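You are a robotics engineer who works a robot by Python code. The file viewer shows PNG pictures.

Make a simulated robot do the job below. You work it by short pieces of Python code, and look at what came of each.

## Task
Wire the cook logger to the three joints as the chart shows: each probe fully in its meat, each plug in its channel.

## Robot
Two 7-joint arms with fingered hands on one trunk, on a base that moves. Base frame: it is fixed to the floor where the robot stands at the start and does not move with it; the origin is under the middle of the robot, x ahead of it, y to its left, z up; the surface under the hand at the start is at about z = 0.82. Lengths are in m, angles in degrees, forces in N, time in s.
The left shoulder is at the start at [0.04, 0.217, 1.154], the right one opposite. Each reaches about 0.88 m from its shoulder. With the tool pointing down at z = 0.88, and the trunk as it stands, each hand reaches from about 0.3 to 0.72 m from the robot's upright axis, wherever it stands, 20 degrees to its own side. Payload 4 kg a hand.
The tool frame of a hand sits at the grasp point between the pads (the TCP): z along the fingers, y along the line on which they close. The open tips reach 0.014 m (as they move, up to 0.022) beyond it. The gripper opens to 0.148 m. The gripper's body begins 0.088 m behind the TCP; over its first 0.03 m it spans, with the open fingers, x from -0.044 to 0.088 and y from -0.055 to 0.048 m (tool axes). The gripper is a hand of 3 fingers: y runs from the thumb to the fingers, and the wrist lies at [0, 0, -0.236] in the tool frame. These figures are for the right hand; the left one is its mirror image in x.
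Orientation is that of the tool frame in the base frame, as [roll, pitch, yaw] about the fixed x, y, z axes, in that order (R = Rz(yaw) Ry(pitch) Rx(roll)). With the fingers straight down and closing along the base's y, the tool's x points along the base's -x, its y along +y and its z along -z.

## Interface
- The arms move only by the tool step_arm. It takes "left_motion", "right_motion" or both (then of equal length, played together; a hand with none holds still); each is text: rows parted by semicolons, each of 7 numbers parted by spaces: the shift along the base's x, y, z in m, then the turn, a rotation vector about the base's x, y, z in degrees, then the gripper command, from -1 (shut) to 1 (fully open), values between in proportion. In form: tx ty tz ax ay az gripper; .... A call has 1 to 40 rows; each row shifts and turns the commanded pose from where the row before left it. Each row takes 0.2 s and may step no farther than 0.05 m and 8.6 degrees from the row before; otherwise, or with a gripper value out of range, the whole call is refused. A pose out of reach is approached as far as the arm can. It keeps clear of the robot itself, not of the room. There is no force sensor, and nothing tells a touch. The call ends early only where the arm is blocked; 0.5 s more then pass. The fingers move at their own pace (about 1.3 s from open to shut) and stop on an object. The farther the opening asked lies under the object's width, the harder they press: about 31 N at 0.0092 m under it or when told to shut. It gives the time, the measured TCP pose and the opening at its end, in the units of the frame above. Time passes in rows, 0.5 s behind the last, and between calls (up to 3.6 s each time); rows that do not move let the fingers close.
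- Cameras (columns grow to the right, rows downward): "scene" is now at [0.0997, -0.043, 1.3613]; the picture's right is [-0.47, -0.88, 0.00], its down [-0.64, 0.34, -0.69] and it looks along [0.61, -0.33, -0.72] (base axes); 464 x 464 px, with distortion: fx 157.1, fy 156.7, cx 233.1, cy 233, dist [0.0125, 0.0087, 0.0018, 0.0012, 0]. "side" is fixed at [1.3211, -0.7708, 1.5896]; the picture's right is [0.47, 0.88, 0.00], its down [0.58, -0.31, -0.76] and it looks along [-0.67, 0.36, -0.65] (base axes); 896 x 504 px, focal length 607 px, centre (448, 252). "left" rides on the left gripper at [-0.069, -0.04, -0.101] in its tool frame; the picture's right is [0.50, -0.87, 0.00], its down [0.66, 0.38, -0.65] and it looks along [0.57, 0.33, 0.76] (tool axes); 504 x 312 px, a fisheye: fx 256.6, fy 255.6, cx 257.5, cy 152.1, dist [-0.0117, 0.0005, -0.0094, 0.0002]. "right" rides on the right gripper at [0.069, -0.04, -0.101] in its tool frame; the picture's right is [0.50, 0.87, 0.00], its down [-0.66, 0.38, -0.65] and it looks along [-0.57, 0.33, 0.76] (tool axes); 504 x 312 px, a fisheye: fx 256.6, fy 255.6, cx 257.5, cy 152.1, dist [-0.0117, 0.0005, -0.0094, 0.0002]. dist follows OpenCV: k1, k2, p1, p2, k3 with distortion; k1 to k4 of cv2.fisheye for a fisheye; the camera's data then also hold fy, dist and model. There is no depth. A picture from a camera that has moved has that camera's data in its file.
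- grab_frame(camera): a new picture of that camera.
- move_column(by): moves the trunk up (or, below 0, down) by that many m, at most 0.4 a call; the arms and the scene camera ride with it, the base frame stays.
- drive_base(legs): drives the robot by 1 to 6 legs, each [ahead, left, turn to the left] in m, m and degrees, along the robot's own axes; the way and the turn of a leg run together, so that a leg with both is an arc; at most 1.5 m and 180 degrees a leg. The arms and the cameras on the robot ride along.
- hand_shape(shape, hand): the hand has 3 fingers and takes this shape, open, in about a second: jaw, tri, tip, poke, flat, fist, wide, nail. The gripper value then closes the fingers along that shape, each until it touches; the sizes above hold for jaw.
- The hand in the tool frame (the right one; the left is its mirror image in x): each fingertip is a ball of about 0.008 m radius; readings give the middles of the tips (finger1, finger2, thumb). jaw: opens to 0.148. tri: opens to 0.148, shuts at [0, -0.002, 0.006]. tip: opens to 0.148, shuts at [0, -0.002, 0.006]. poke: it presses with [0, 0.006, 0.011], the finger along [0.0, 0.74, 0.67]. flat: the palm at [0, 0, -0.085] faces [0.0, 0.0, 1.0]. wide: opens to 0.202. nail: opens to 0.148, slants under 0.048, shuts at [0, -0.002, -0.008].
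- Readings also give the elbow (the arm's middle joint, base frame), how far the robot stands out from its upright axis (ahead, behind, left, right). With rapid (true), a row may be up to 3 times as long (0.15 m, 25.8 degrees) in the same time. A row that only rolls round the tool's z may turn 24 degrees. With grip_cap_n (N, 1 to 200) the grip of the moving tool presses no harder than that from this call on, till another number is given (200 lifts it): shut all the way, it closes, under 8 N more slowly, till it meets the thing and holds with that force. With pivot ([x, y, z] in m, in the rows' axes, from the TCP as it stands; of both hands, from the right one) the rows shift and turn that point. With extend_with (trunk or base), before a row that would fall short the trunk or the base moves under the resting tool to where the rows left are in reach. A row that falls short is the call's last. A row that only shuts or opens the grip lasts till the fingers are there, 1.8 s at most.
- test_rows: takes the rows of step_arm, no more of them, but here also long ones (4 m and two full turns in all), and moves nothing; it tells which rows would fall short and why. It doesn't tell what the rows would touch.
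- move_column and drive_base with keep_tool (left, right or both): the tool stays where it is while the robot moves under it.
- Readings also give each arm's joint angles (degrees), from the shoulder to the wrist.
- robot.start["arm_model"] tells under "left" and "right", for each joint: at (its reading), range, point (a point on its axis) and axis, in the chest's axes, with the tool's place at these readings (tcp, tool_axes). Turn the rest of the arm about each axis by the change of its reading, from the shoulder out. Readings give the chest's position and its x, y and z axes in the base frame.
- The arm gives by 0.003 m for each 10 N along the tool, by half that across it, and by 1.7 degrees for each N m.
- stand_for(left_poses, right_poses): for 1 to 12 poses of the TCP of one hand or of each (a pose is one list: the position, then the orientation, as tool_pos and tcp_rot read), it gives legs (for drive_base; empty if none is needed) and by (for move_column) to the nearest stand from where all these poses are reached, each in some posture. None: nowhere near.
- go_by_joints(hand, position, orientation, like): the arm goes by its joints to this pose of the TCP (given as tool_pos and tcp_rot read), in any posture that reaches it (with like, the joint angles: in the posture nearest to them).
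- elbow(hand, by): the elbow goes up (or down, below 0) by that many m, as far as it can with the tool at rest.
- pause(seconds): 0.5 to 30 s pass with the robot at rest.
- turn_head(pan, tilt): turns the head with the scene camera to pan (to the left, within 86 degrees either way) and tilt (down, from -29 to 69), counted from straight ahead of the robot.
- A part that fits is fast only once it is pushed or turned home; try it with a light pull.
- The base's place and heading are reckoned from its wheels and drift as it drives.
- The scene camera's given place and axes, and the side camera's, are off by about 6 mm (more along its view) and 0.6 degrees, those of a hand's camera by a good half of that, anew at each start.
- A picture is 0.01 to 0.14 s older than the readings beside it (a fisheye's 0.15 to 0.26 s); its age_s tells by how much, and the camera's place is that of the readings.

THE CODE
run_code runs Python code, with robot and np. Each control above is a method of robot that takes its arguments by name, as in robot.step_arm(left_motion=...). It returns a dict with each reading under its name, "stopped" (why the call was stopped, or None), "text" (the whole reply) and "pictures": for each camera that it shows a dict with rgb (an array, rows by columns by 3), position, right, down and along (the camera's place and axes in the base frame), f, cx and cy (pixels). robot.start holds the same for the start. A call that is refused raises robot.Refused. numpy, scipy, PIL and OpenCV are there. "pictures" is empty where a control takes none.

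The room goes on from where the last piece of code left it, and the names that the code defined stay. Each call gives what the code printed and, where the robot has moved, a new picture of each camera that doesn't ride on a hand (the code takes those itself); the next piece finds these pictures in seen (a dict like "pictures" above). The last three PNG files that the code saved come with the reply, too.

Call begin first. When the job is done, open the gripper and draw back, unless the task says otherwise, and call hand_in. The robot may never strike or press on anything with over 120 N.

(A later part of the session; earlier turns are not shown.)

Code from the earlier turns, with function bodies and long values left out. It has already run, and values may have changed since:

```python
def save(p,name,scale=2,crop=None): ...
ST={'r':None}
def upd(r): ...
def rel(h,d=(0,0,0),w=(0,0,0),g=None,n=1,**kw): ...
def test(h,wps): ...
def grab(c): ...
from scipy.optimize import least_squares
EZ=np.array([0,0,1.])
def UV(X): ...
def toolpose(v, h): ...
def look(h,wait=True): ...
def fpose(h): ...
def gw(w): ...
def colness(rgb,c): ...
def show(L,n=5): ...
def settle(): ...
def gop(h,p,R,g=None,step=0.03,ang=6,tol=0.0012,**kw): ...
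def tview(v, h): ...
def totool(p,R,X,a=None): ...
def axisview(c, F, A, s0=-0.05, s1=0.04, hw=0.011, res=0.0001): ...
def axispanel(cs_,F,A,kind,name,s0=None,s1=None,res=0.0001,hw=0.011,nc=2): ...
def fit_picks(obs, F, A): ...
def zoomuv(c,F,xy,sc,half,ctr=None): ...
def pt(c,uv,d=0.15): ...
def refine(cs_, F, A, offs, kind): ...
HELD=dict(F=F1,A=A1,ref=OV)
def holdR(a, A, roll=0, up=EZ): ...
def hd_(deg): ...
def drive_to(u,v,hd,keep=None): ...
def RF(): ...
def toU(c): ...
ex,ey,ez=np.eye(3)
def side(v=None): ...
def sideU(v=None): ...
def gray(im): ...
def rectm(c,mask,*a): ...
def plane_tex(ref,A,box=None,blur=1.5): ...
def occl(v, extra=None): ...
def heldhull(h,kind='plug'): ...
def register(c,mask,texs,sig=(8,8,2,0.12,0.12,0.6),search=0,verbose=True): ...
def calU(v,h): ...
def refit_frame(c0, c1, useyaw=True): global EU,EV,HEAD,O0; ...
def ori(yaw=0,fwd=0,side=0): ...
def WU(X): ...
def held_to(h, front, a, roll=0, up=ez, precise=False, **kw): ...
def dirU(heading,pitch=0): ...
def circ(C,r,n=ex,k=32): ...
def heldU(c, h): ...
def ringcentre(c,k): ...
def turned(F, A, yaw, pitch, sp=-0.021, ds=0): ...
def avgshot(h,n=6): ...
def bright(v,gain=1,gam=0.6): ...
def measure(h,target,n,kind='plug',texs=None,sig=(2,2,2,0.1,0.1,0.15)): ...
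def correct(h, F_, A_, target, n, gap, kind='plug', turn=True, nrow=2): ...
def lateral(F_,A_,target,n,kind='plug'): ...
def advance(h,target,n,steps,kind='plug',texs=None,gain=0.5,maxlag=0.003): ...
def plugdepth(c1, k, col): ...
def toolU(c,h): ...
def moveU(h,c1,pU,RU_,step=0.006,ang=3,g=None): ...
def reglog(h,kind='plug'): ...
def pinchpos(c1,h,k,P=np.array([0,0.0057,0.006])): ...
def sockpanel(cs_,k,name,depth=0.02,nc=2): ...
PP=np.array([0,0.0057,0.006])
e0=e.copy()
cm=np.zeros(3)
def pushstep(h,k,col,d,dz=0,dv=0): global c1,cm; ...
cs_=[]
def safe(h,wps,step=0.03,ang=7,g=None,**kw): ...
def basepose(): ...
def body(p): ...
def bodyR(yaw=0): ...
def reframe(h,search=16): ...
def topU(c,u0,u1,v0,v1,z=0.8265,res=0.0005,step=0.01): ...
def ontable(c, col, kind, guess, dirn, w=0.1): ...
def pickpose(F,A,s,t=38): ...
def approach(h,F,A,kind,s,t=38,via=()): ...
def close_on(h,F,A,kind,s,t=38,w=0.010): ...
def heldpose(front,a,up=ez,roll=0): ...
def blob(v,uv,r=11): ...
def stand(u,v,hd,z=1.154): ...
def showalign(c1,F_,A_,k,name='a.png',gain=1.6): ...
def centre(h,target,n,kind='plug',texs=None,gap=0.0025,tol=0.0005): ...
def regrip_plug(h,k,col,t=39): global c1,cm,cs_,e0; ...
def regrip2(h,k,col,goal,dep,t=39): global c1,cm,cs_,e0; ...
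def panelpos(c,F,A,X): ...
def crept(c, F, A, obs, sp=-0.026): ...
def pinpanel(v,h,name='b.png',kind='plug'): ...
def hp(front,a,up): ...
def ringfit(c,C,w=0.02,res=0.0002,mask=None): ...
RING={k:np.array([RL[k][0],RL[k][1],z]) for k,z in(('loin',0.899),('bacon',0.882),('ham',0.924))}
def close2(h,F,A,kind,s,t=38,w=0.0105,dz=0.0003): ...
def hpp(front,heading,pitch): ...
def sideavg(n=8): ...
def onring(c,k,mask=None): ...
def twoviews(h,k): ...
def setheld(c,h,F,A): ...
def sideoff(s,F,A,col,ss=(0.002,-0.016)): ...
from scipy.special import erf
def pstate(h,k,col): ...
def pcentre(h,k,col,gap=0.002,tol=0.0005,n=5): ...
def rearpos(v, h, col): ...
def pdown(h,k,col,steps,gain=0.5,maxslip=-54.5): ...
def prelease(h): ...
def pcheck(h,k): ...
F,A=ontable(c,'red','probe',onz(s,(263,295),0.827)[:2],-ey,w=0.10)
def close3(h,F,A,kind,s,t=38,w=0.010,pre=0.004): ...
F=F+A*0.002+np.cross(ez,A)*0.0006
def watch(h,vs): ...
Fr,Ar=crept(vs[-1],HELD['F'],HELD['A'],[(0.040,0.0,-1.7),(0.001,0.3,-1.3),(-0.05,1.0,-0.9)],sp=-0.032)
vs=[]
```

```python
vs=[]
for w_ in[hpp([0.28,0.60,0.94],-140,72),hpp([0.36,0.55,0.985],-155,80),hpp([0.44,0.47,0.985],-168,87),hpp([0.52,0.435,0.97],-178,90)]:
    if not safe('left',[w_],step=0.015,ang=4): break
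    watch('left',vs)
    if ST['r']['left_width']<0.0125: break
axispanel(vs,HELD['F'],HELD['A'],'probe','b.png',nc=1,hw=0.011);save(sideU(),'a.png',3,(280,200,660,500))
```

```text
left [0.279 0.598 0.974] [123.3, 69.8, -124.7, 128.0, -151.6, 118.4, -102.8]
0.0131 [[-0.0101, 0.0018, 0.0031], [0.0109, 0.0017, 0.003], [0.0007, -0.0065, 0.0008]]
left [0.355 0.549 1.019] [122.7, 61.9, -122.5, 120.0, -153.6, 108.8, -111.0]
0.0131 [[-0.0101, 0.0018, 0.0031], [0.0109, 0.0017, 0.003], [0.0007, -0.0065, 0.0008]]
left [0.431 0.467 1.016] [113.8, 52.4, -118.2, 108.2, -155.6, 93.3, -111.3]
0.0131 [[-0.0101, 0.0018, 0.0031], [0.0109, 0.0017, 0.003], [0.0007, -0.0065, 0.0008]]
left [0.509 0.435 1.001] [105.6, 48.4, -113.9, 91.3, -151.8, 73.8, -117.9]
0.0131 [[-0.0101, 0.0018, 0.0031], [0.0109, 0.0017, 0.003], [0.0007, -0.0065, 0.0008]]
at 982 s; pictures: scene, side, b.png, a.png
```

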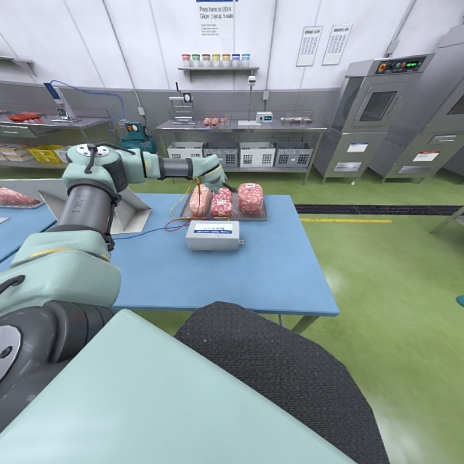

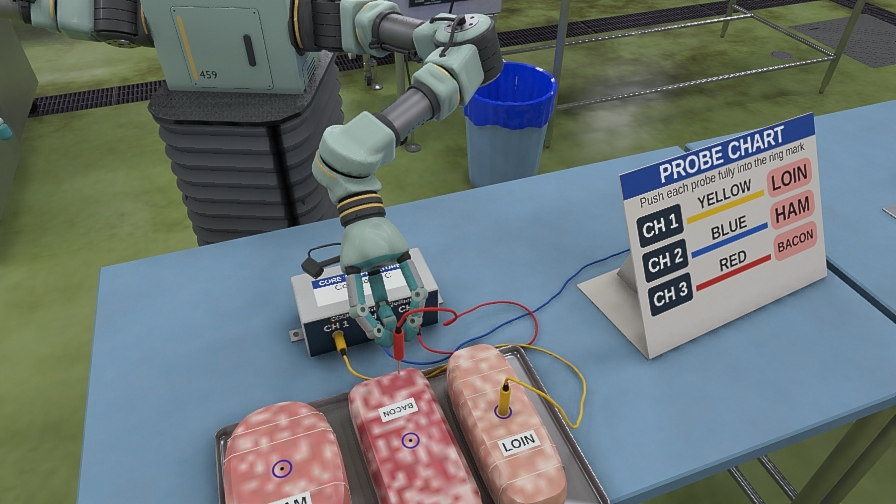

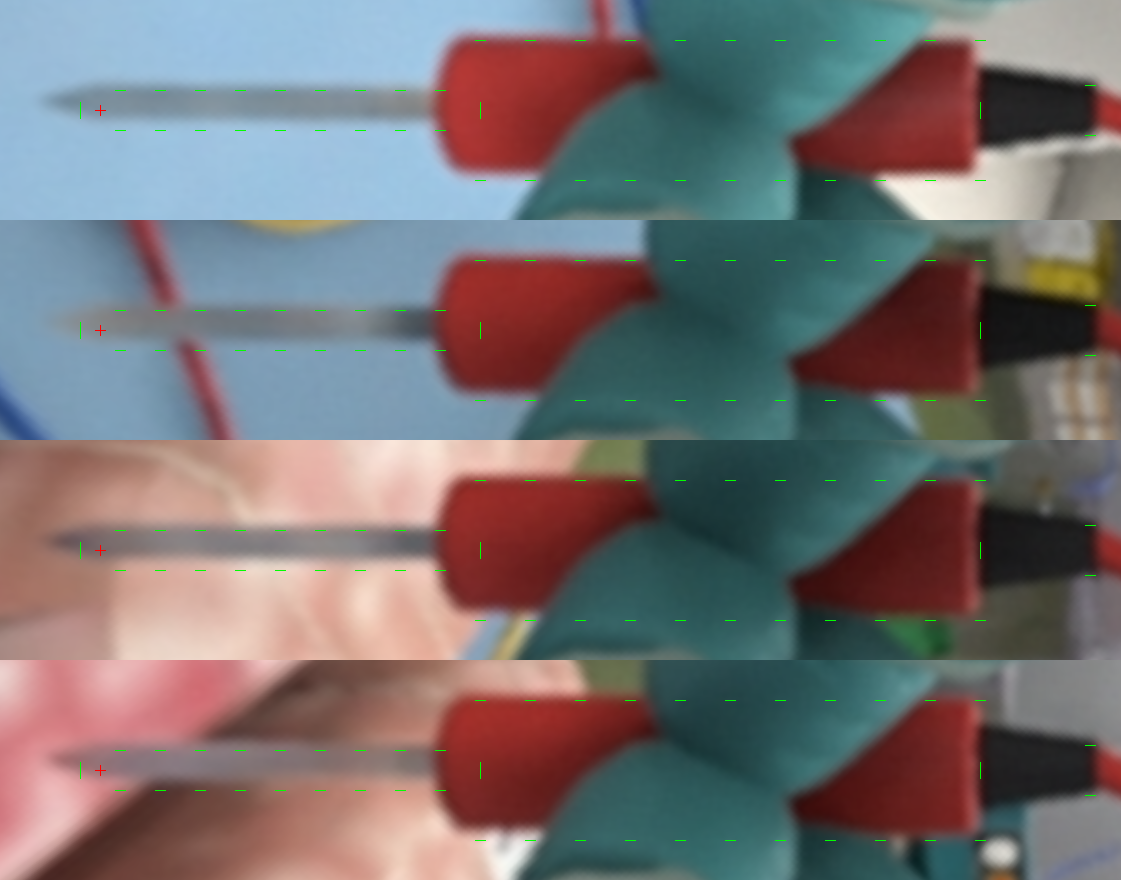

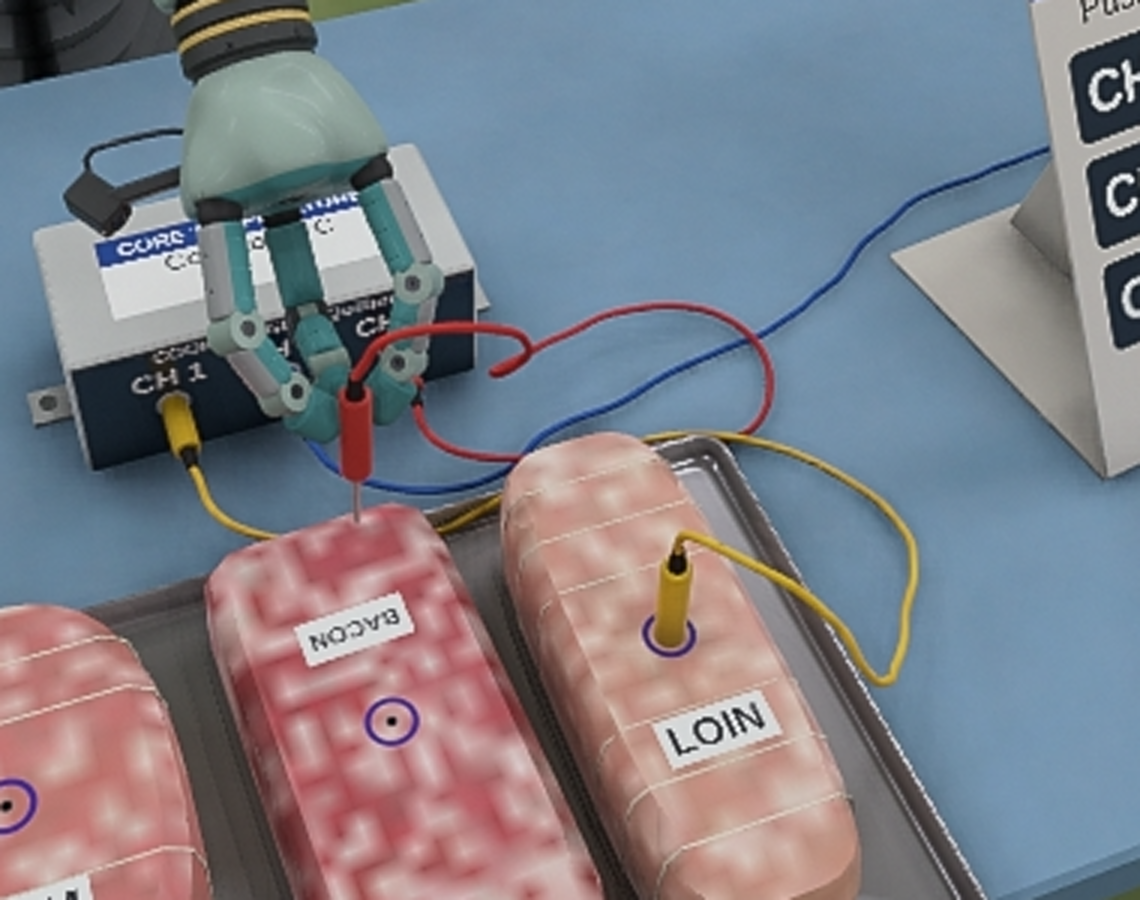

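```python
Fr,Ar=crept(vs[-1],HELD['F'],HELD['A'],[(0.040,3.2,-0.95),(0.001,0.8,-0.6),(-0.05,0.1,-0.3)],sp=-0.032);HELD['F'],HELD['A']=Fr,Ar
print(safe('left',[hpp(RING['bacon']+np.array([-0.02,0,0.07]),-180,90)],step=0.012))
gop('left',*hpp(RING['bacon']+0.052*ez,-180,90),step=0.008)
c,s,v=twoviews('left','bacon');F_,A_=heldU(c,'left');print((F_-RING['bacon'])*1000,A_)
axispanel([c,s],F_,A_,'probe','b.png',nc=1,hw=0.016,s1=0.065)
```

```text
yaw,pitch,ds,dx,dup [-1.99  2.57  0.12 -0.27 -0.27] [ 0.2 -0.2 -0.1  0.4  0.5 -0.2 -0.7  0.9  0.1 -0.9 -0.7]
left [0.555 0.427 0.984] [100.3, 44.7, -112.4, 79.6, -151.3, 63.4, -120.6]
True
left uvz [577.6 426.7 964.3] err [ 0.5  0.7 -0.7] ang 0.34 w 0.0132 j [96.8, 42.2, -111.3, 72.2, -149.5, 58.6, -121.3]
ring off [ 0.5 -0.   0. ] r 10.54
[ 0.1666  0.8705 51.3074] [ 0.0049  0.0034 -1.    ]
at 986 s; pictures: scene, side, b.png
```

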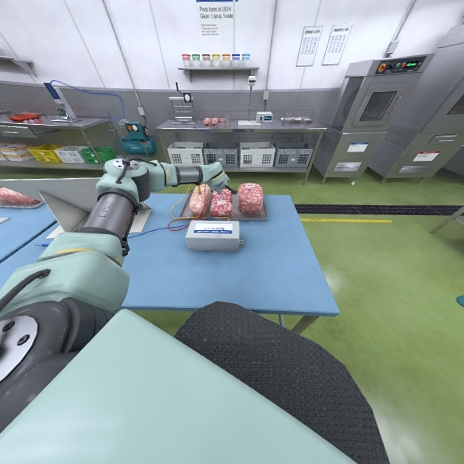

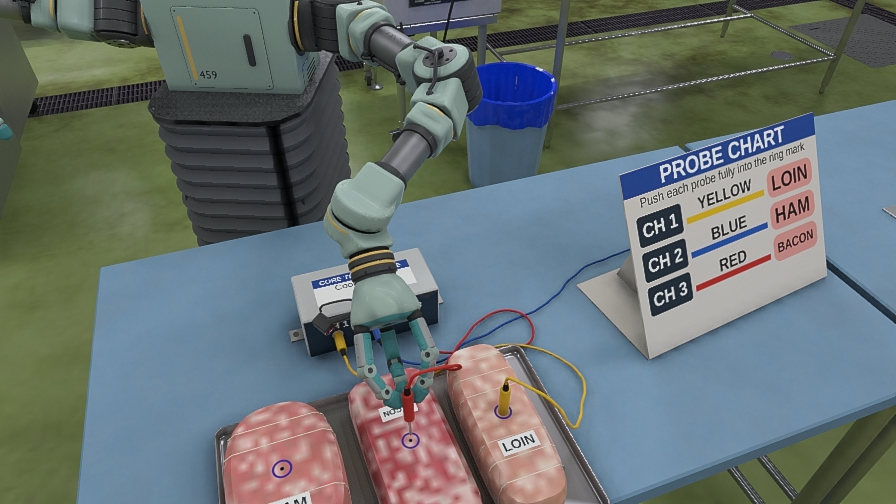

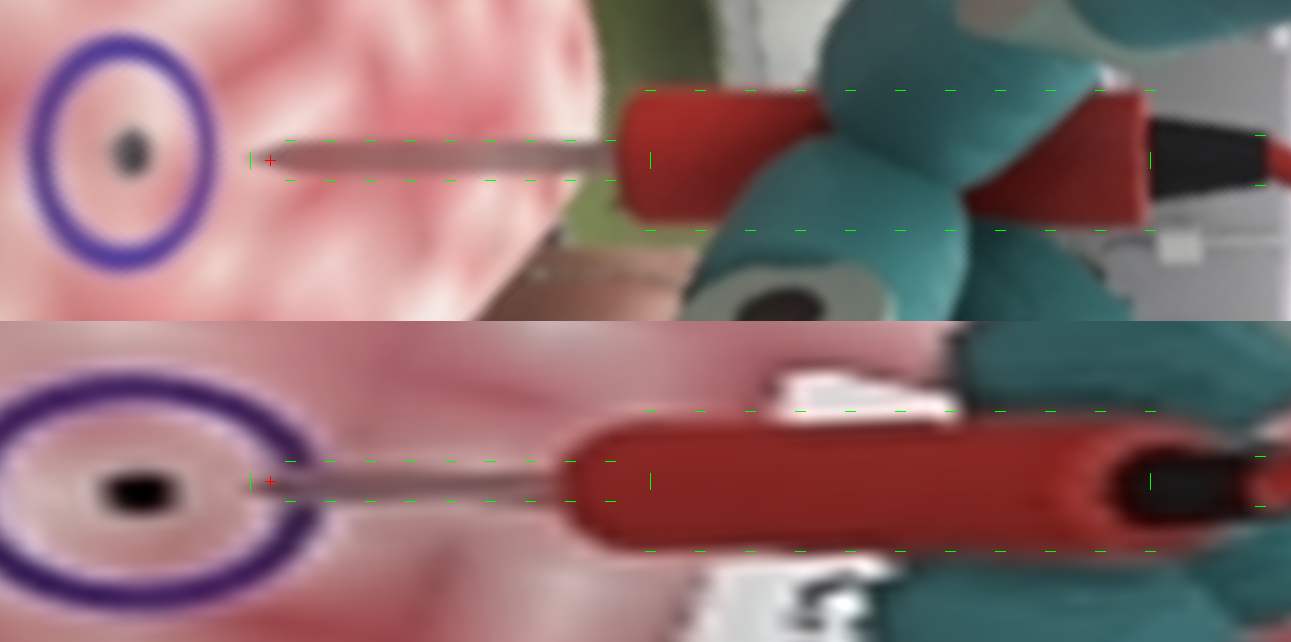

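```python
def sideoff(s,F,A,col,ss=(0.001,-0.016)):
    res=0.0002;hw=0.013;im,e=axisview(s,F,A,ss[1],ss[0],hw,res);f=im.astype(float)
    m=colness(im,col).mean(1) if col!='red' else -np.clip((f[...,1]+f[...,2])/(f[...,0]+20),0.5,0.9).mean(1)
    t=np.arange(len(m))*res-hw
    def f(x): return x[2]+x[3]*(erf((t-x[0]/1000+x[1]/1000)/0.0015)-erf((t-x[0]/1000-x[1]/1000)/0.0015))/2-m
    o=least_squares(f,[0,6.5,np.median(m[:10]),m[len(m)//2]-np.median(m[:10])],loss='soft_l1',f_scale=0.03);return o.x[0]/1000,o.x[1],e
print(sideoff(s,F_,A_,'red'))
offs=[[(0.034,-0.3,None),(0.008,-0.3,None),(-0.004,-0.4,None),(-0.055,-0.2,0)],[(0.030,0.55,None),(0.010,0.5,None),(-0.004,0.55,None),(-0.052,0.5,None)]]
F2,A2=refine([c,s],F_,A_,offs,'probe');setheld(c,'left',F2,A2);print(HELD['F']@HELD['A'])
correct('left',F2,A2,RING['bacon'],ez,0.004,kind='probe',nrow=3)
c,s,F_,A_=pcentre('left','bacon','red')
```

```text
(np.float64(0.0004923449223414676), np.float64(5.842886652496814), array([-0.2215, -0.9751, -0.0044]))
resid [0.14 0.04 0.3  0.   0.   0.11 0.01 0.03 0.02 0.  ]
held [-0.0023 -0.0177  0.028 ] [-0.0422 -0.7975  0.6019]
0.03102215247526475
ring off [-0.3 -0.2  0. ] r 10.57
  side off -0.27 (r 6.1) tip [ 0.01 -0.9   4.44] tilt [-0.28 -0.37]
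ring off [ 0.3 -0.3  0. ] r 10.52
  side off 0.15 (r 6.0) tip [ 0.26 -0.82  2.7 ] tilt [-0.28 -0.29]
ring off [0.4 0.6 0. ] r 10.58
  side off -0.31 (r 6.0) tip [-0.59 -0.53  2.14] tilt [-0.22 -0.31]
ring off [0.3 0.8 0. ] r 10.58
  side off -0.35 (r 5.9) tip [-0.46 -0.31  2.69] tilt [-0.28 -0.39]
ring off [0.1 0.8 0. ] r 10.56
  side off -0.22 (r 6.0) tip [-0.14  0.07  2.2 ] tilt [-0.28 -0.31]
at 992 s; pictures: scene, side, b.png
```

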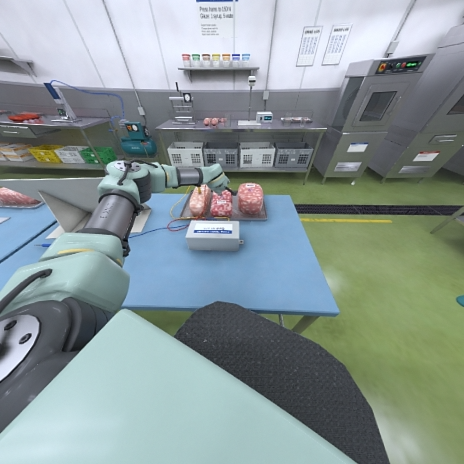

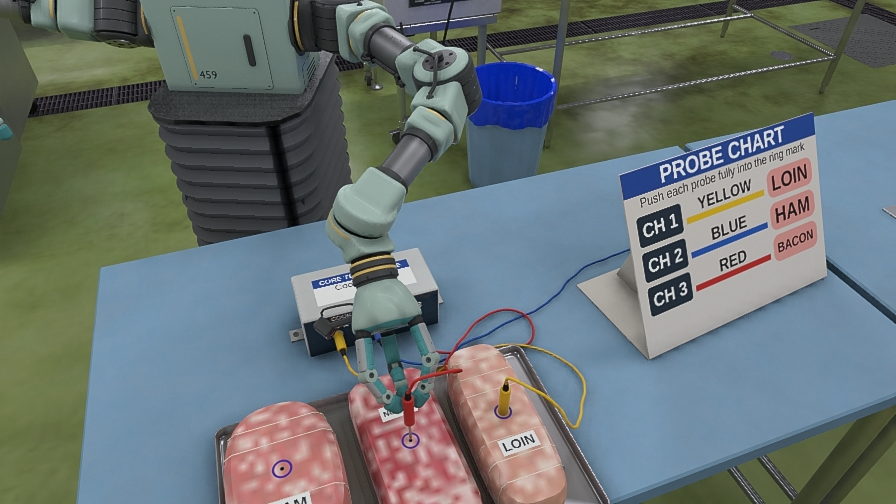

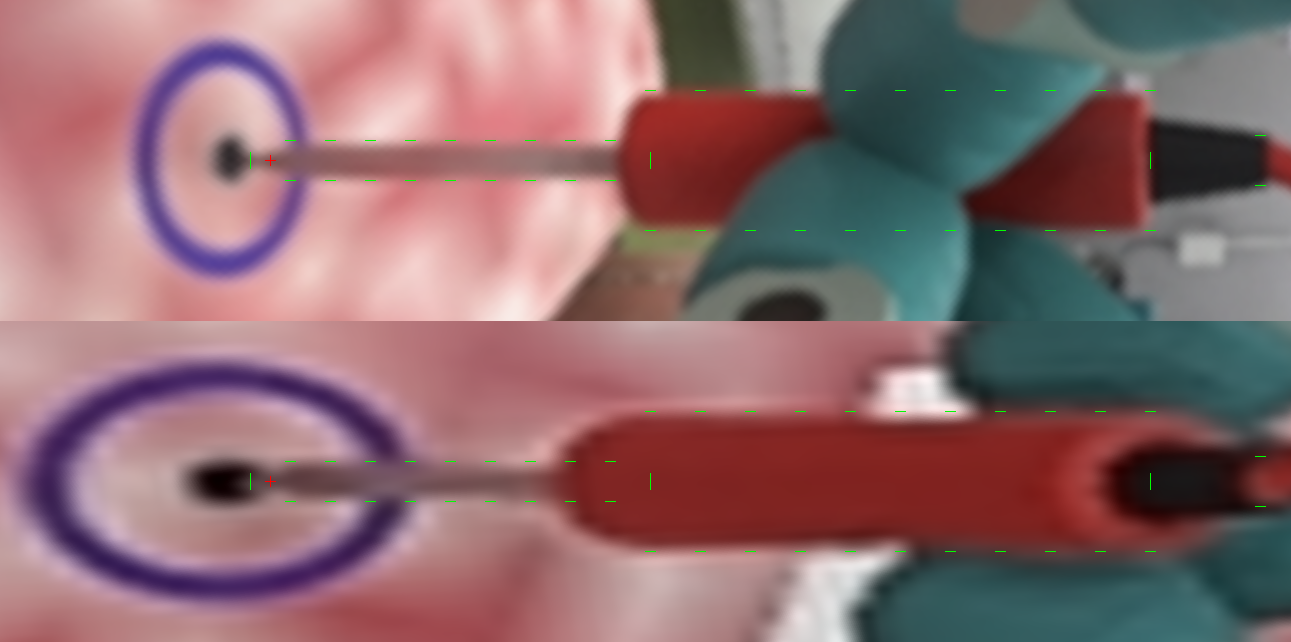

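```python
out=pdown('left','bacon','red',[0.005,0.005,0.005,0.005,0.004],maxslip=-52.5)
```

```text
ring off [0.1 0.8 0. ] r 10.57
  side off -0.22 (r 6.0) tip [-0.14  0.08  2.2 ] tilt [-0.28 -0.31]
ring off [1.1 1.1 0. ] r 10.63
  side off -0.61 (r 6.0) tip [ 0.35  0.11 -3.31] tilt [-0.24 -0.34]
asked 5.0 moved 5.5 rear -50.8 [[-0.0101, 0.0018, 0.0031], [0.0109, 0.0017, 0.003], [0.0007, -0.0065, 0.0008]]
ring off [0.8 0.1 0. ] r 10.55
  side off -0.08 (r 6.0) tip [-0.04 -0.32 -8.56] tilt [-0.25 -0.33]
asked 5.0 moved 5.3 rear -50.8 [[-0.0101, 0.0018, 0.0031], [0.0109, 0.0017, 0.003], [0.0007, -0.0065, 0.0008]]
ring off [1.  0.4 0. ] r 10.57
  side off -0.22 (r 6.1) tip [ -0.05  -0.23 -13.08] tilt [-0.24 -0.45]
asked 5.0 moved 4.5 rear -50.8 [[-0.0101, 0.0018, 0.0031], [0.0109, 0.0017, 0.003], [0.0007, -0.0065, 0.0008]]
ring off [ 0.3 -1.   0. ] r 10.47
  side off 0.61 (r 6.0) tip [ -0.21  -0.2  -16.77] tilt [-0.19 -0.34]
asked 5.0 moved 3.7 rear -51.2 [[-0.0102, 0.0027, 0.0035], [0.0116, 0.003, 0.0031], [0.0007, -0.0065, 0.0008]]
ring off [ 1.1 -1.5  0. ] r 10.55
  side off 0.03 (r 5.9) tip [ -0.31  -0.28 -21.86] tilt [-0.17 -0.34]
asked 4.0 moved 5.1 rear -51.2 [[-0.0102, 0.0027, 0.0035], [0.0116, 0.003, 0.0031], [0.0007, -0.0065, 0.0008]]
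at 999 s; pictures: scene, side, b.png
```

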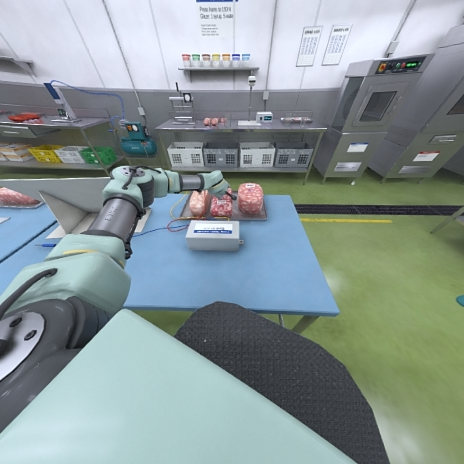

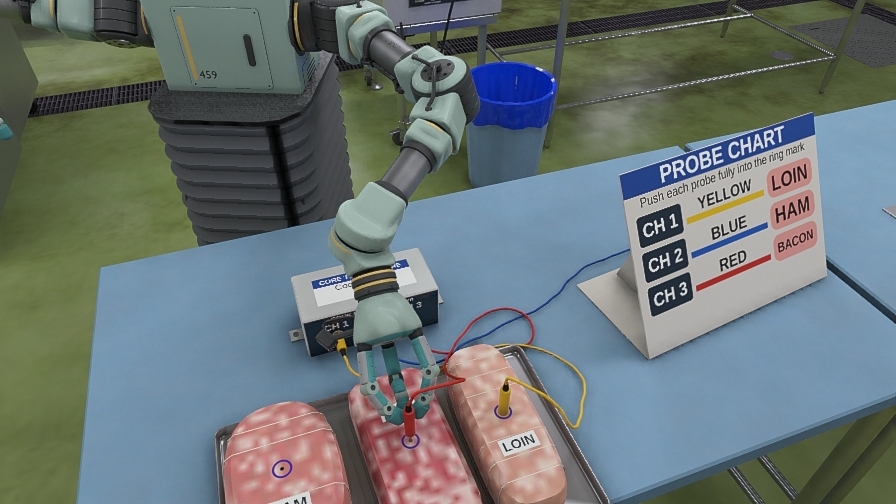

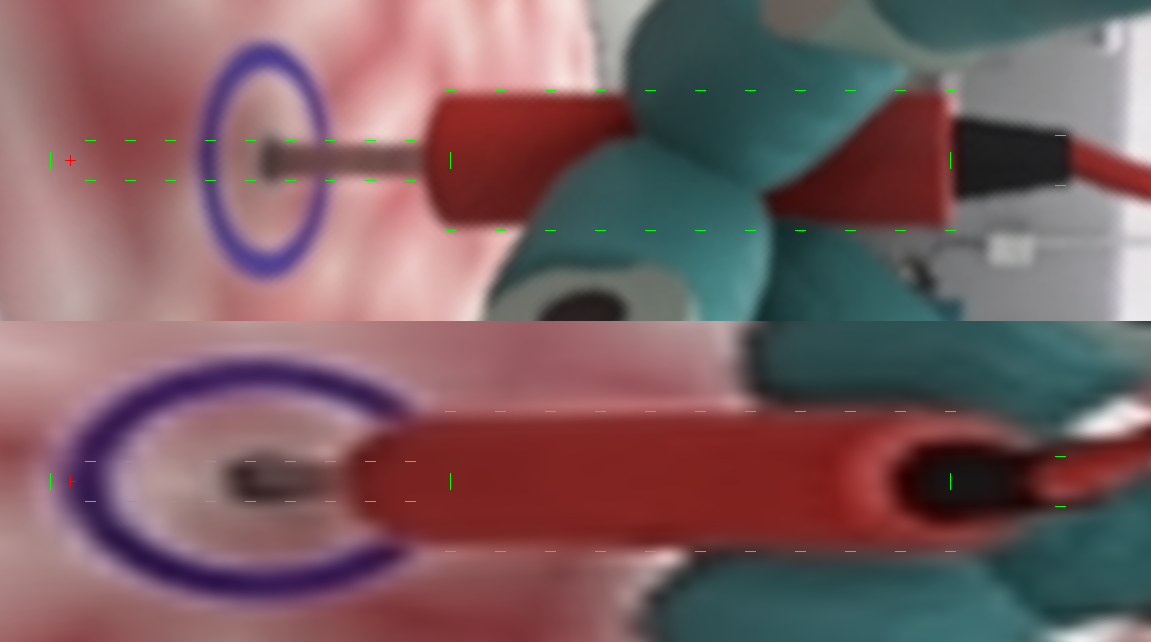

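```python
out=pdown('left','bacon','red',[0.004,0.004,0.004,0.003,0.003],maxslip=-54.5)
save(out[-1][0],'a.png',2)
```

```text
ring off [ 1.  -1.5  0. ] r 10.55
  side off 0.04 (r 5.9) tip [ -0.32  -0.28 -21.86] tilt [-0.17 -0.34]
ring off [-0.7  0.4  0. ] r 10.48
  side off 0.32 (r 5.9) tip [ -0.2   -0.2  -24.48] tilt [-0.04 -0.42]
asked 4.0 moved 2.6 rear -52.4 [[-0.0094, 0.003, 0.0045], [0.0116, 0.003, 0.0031], [0.0003, -0.0056, 0.0003]]
ring off [0.8 0.2 0. ] r 10.51
  side off -0.24 (r 5.8) tip [ -0.93  -0.31 -28.34] tilt [-0.11 -0.38]
asked 4.0 moved 3.9 rear -56.0 [[-0.0094, 0.003, 0.0045], [0.0103, 0.0012, 0.0028], [0.0003, -0.0056, 0.0003]]
at 1002 s; pictures: scene, side, b.png, a.png
```

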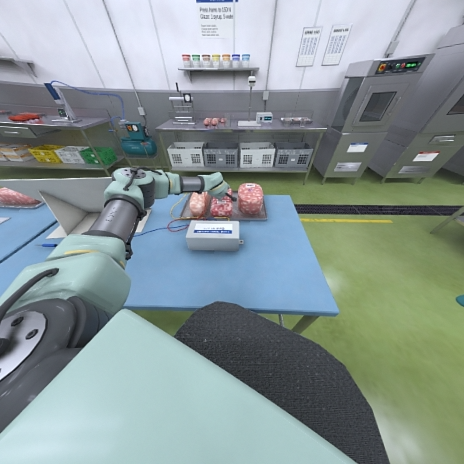

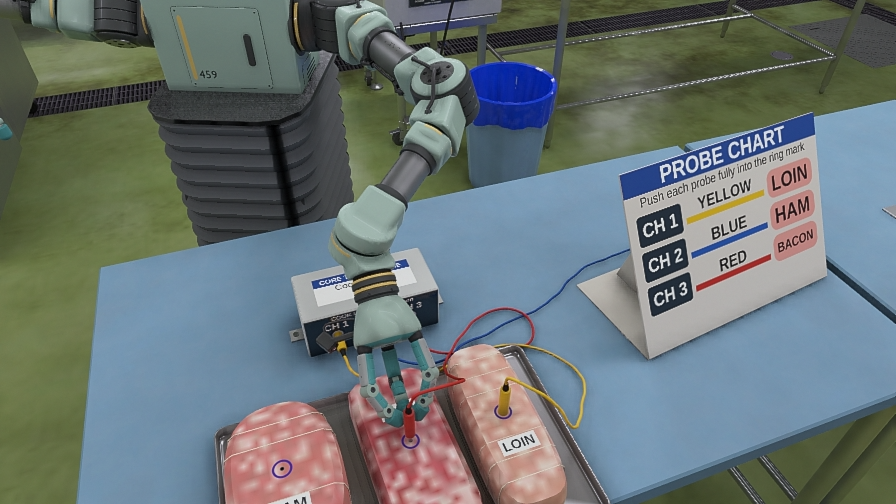

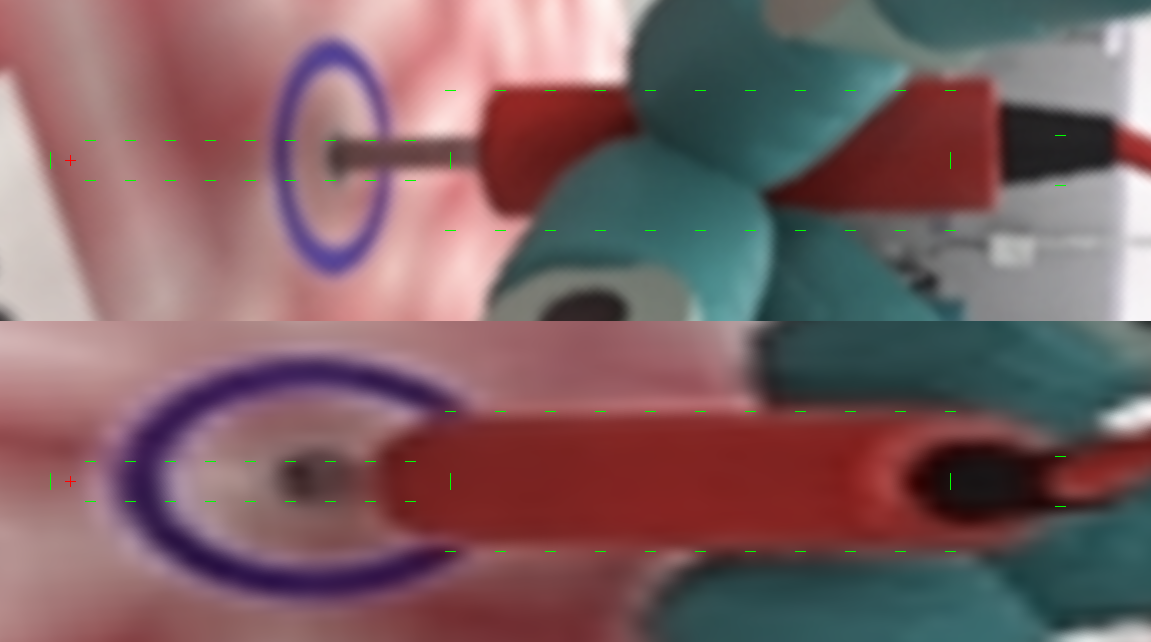

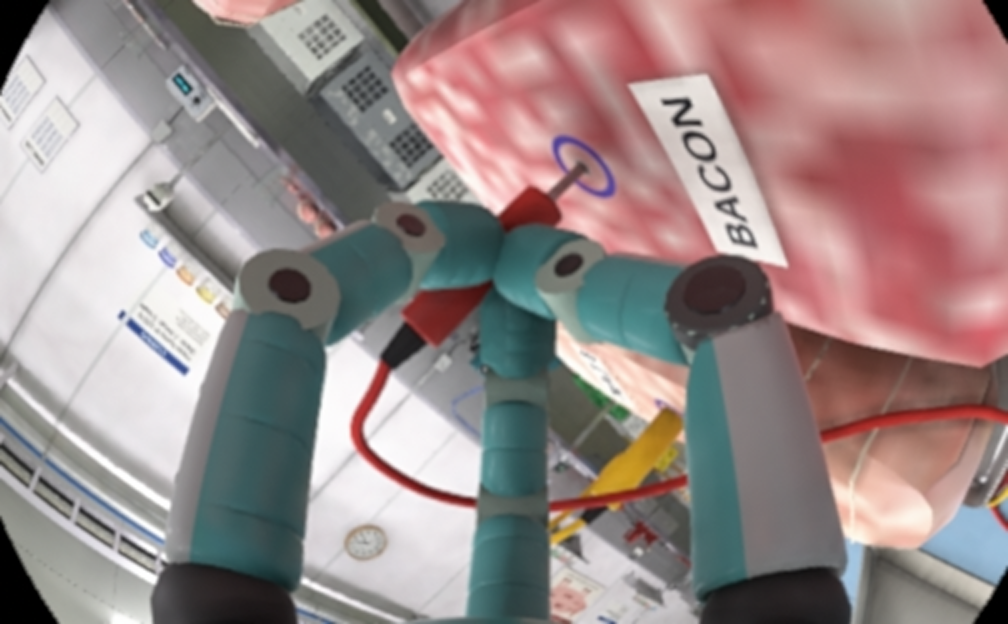

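```python
def Rvert(t,up=-ex):
    a=-ez;t=np.radians(t);z=np.sin(t)*a-np.cos(t)*up;y=-np.cos(t)*a-np.sin(t)*up;return np.array([np.cross(y,z),y,z]).T
def vpinch(h,k):
    c,s,v=twoviews(h,k);p,R=toolU(c,h);return (p+R@PP-RING[k])*1000,c,s
def vregrip(h,k,dep,t=47,deep=1.0,up=-ex):
    global e0,cm,cs_
    rel(h,(0,0,0.002),n=1);rel(h,g=gw(0.023));settle();rel(h,RF()@(0.003*up+0.025*ez),n=5);settle()
    goal=np.array([0,0,90-dep+7.0])-deep*up;Rk=Rvert(t,up);tU=RING[k]+goal/1000-Rk@PP
    t_=test(h,[(WU(tU),RF()@Rk)]);print(t_.split('\n')[0])
    if not t_.startswith('every'): return
    gop(h,WU(tU),RF()@Rk,step=0.005,ang=2)
    for i in range(3):
        e,c,s=vpinch(h,k);print(e.round(1),goal)
        if np.abs(e-goal).max()<0.9: break
        rel(h,RF()@(goal-e)*0.7/1000,n=2);settle()
    e0=e;cm=np.zeros(3);cs_=[c,s]
    axispanel(cs_,RING[k]+(40-dep)/1000*ez,-ez,'probe','b.png',nc=1,hw=0.022,s1=0.03,s0=-0.085)
vregrip('left','bacon',23.0)
```

```text
every row is in reach
left uvz [581.9 425.9 955.8] err [ 0.1  0.9 -0.7] ang 0.16 w 0.0224 j [96.8, 38.0, -109.3, 59.8, -129.9, 59.9, -137.6]
ring off [0.8 0.8 0. ] r 10.61
[ 0.2  0.  73.3] [ 1.  0. 74.]
at 1009 s; pictures: scene, side, b.png
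```

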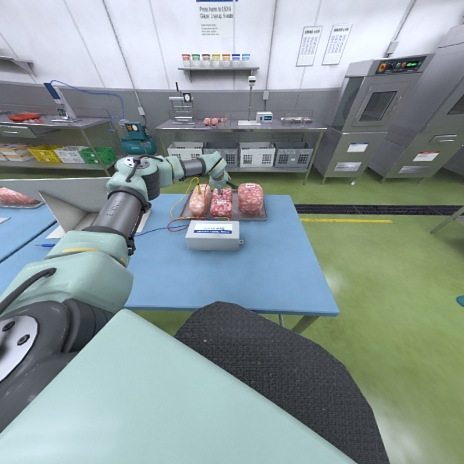

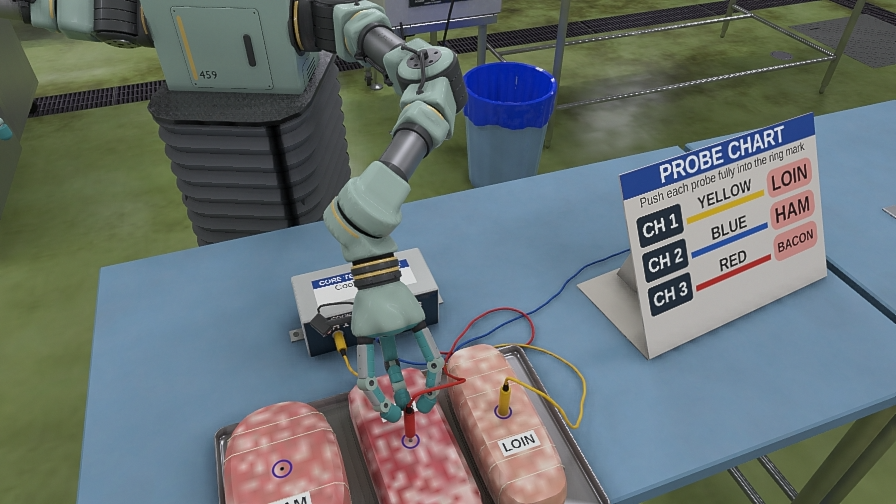

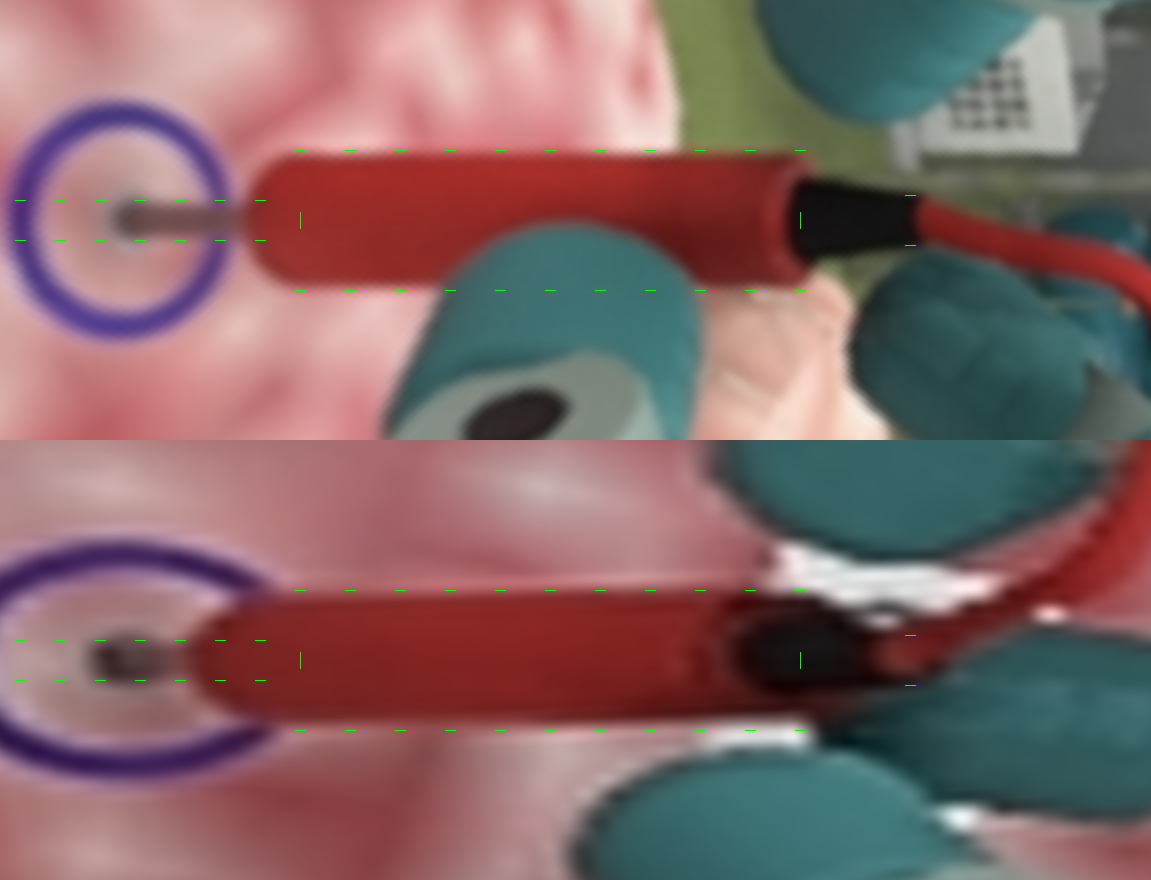

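```python
def vpush(h,k,d,du=0,dv=0):
    global cm
    if d or du or dv: rel(h,RF()@np.array([du,dv,-d])/1000,n=2)
    settle();cm=cm+[du,dv,-d];e,c,s=vpinch(h,k);cs_.extend([c,s])
    print('   at',e.round(1),'give',(e-e0-cm).round(1),ST['r'][h+'_fingertips']);return e,e-e0-cm
def vpanel(k,dep,n=4): axispanel(cs_[-n:],RING[k]+(40-dep)/1000*ez,-ez,'probe','b.png',nc=2,hw=0.014,s1=0.022,s0=-0.07,res=0.00012)
rel('left',RF()@np.array([0.0007,0,0.001]),n=1);cm=cm+[0.7,0,1.0]
rel('left',g=-1);e,g=vpush('left','bacon',0)
for i in range(3): e,g=vpush('left','bacon',2)
vpanel('bacon',22.3,8)
```

```text
ring off [ 1.9 -0.1  0. ] r 10.59
   at [-0.6 -0.1 75.4] give [-1.5 -0.2  1.2] [[-0.007, 0.0019, 0.0036], [0.0082, 0.0013, 0.0051], [-0.0003, -0.0066, 0.0046]]
ring off [-0.1  0.6  0. ] r 10.52
   at [-0.5  0.4 74. ] give [-1.4  0.4  1.8] [[-0.0075, 0.0025, 0.0049], [0.0076, 0.0032, 0.0049], [-0.0003, -0.0066, 0.0046]]
ring off [-0.2  0.4  0. ] r 10.51
   at [-0.2  0.4 73.7] give [-1.2  0.4  3.5] [[-0.0075, 0.0025, 0.0049], [0.0076, 0.0032, 0.0049], [-0.0005, -0.0071, 0.0041]]
ring off [1.3 1.  0. ] r 10.61
   at [-1.3 -0.2 74.6] give [-2.3 -0.3  6.3] [[-0.0075, 0.0025, 0.0049], [0.0076, 0.0032, 0.0049], [0.0004, -0.0057, 0.005]]
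at 1015 s; pictures: scene, side, b.png
```

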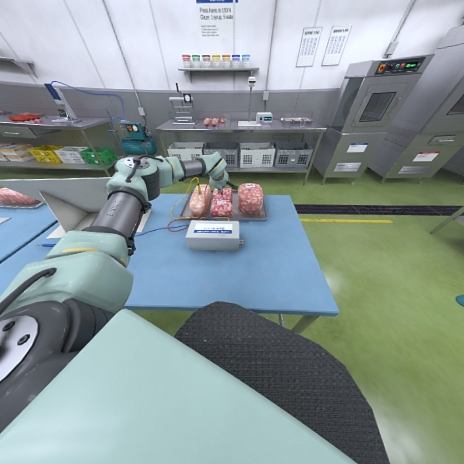

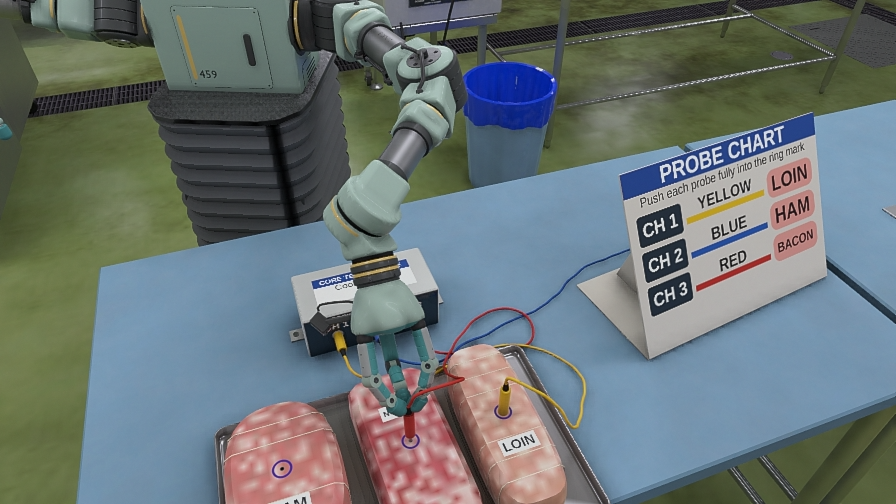

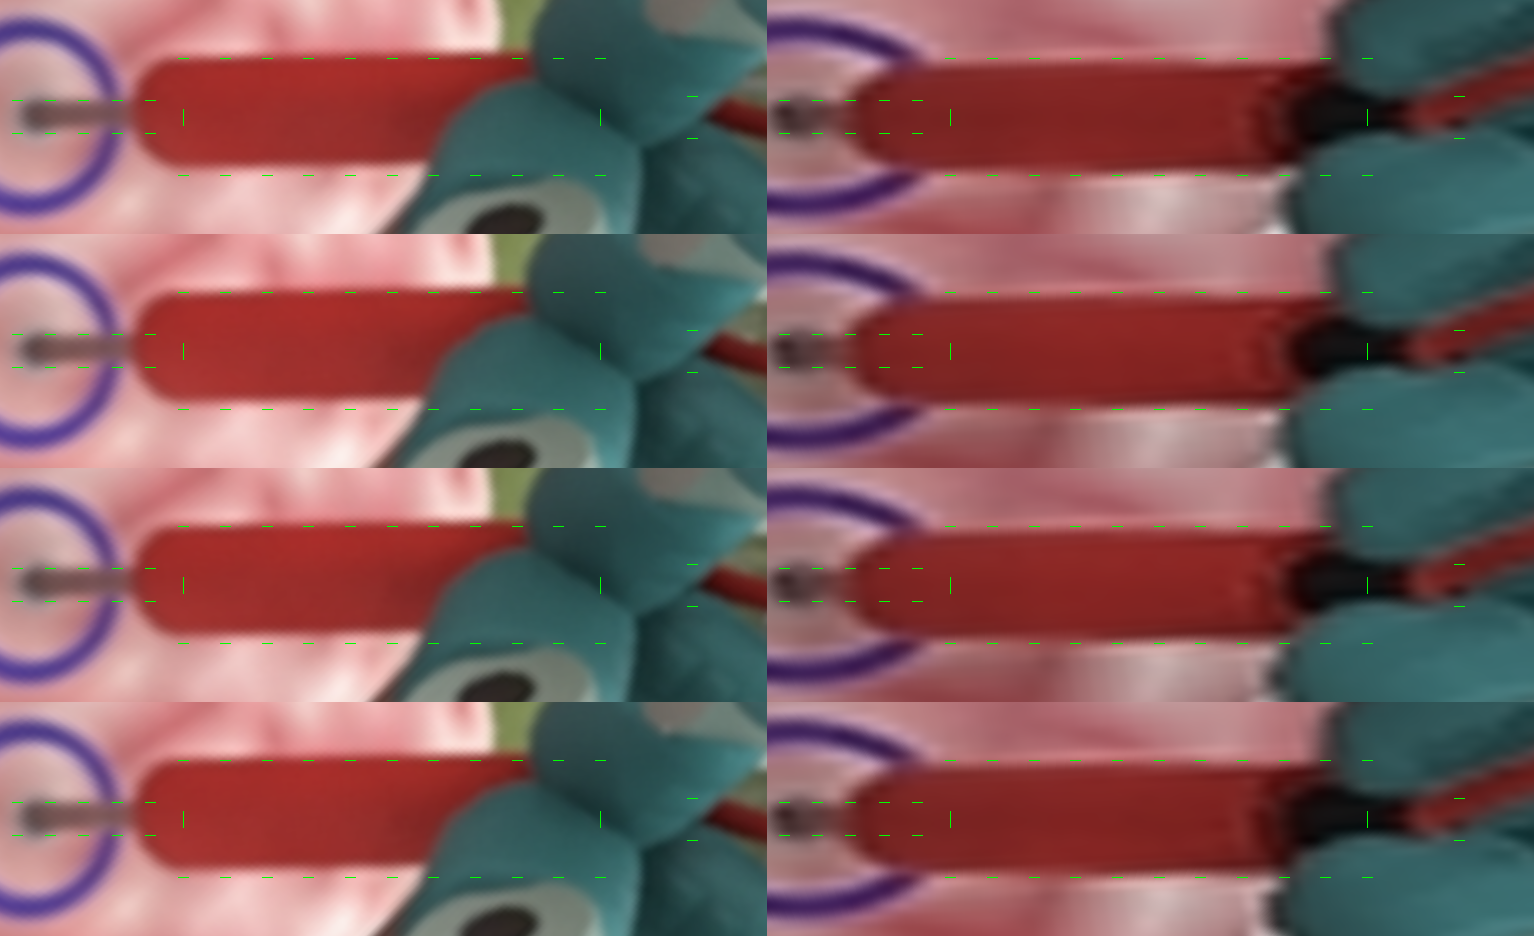

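```python
e,g=vpush('left','bacon',0,-1.5)
e,g=vpush('left','bacon',0.3,-1.2)
vpanel('bacon',22.3,4)
```

```text
ring off [1.4 0.7 0. ] r 10.62
   at [-1.8 -0.3 74.4] give [-1.2 -0.4  6.1] [[-0.0075, 0.0025, 0.0049], [0.0081, 0.0036, 0.0046], [0.0004, -0.0057, 0.005]]
ring off [0.6 0.3 0. ] r 10.53
   at [-1.7  0.2 73.1] give [0.1 0.2 5.2] [[-0.0064, 0.0038, 0.0048], [0.0081, 0.0036, 0.0046], [0.0004, -0.0057, 0.005]]
at 1018 s; pictures: scene, side, b.png
```

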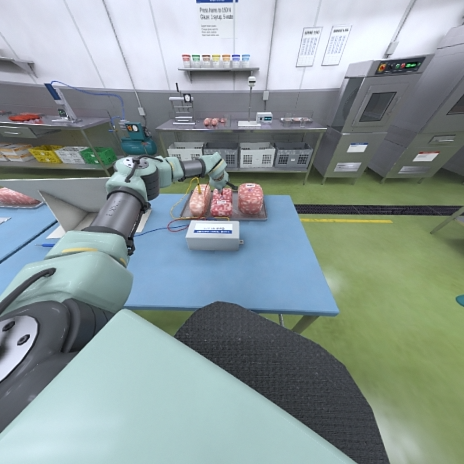

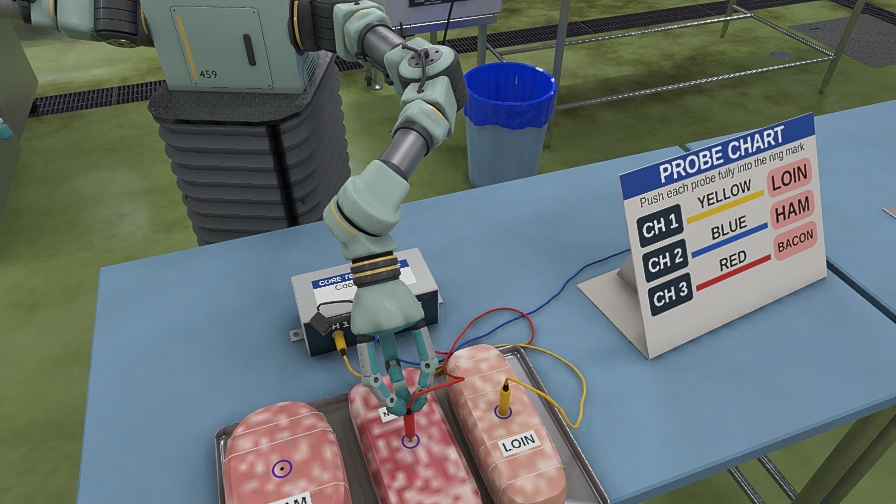

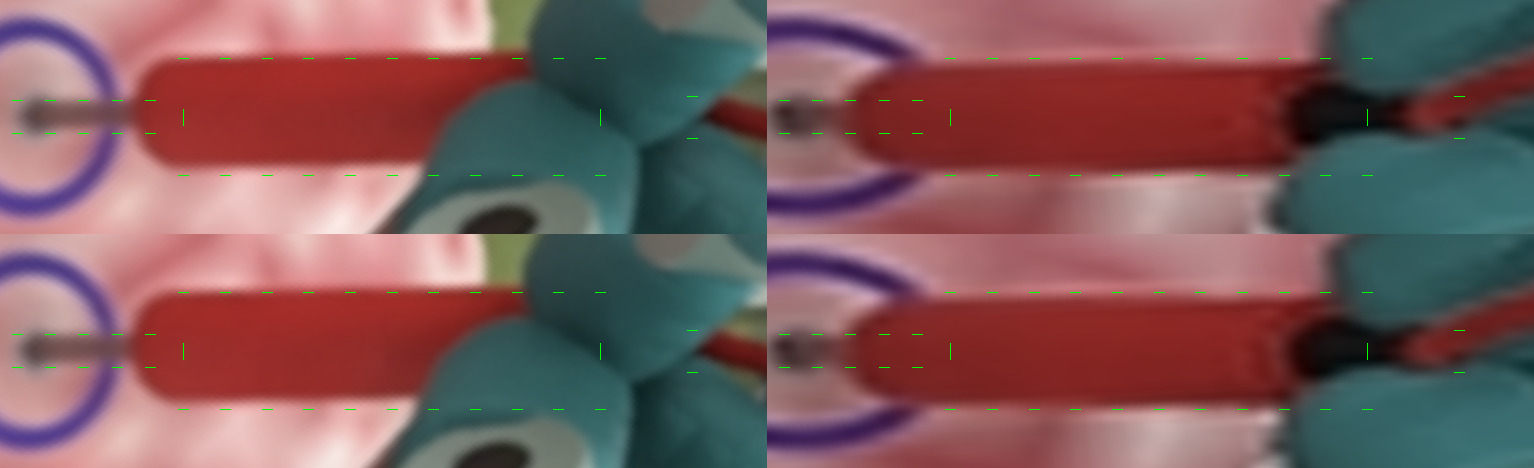

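```python
e,g=vpush('left','bacon',0.3,-1.3,0.7)
e,g=vpush('left','bacon',0.5,-1.0,0.3)
vpanel('bacon',22.3,4)
```

```text
ring off [-0.5 -0.7  0. ] r 10.52
   at [-2.3  0.4 72. ] give [ 0.7 -0.3  4.4] [[-0.0064, 0.0038, 0.0048], [0.0081, 0.0036, 0.0046], [0.0004, -0.0057, 0.005]]
ring off [0.6 0.7 0. ] r 10.61
   at [-4.  -0.2 72.9] give [ 0.  -1.3  5.7] [[-0.0064, 0.0038, 0.0048], [0.0081, 0.0036, 0.0046], [0.0004, -0.0057, 0.005]]
at 1020 s; pictures: scene, side, b.png
```

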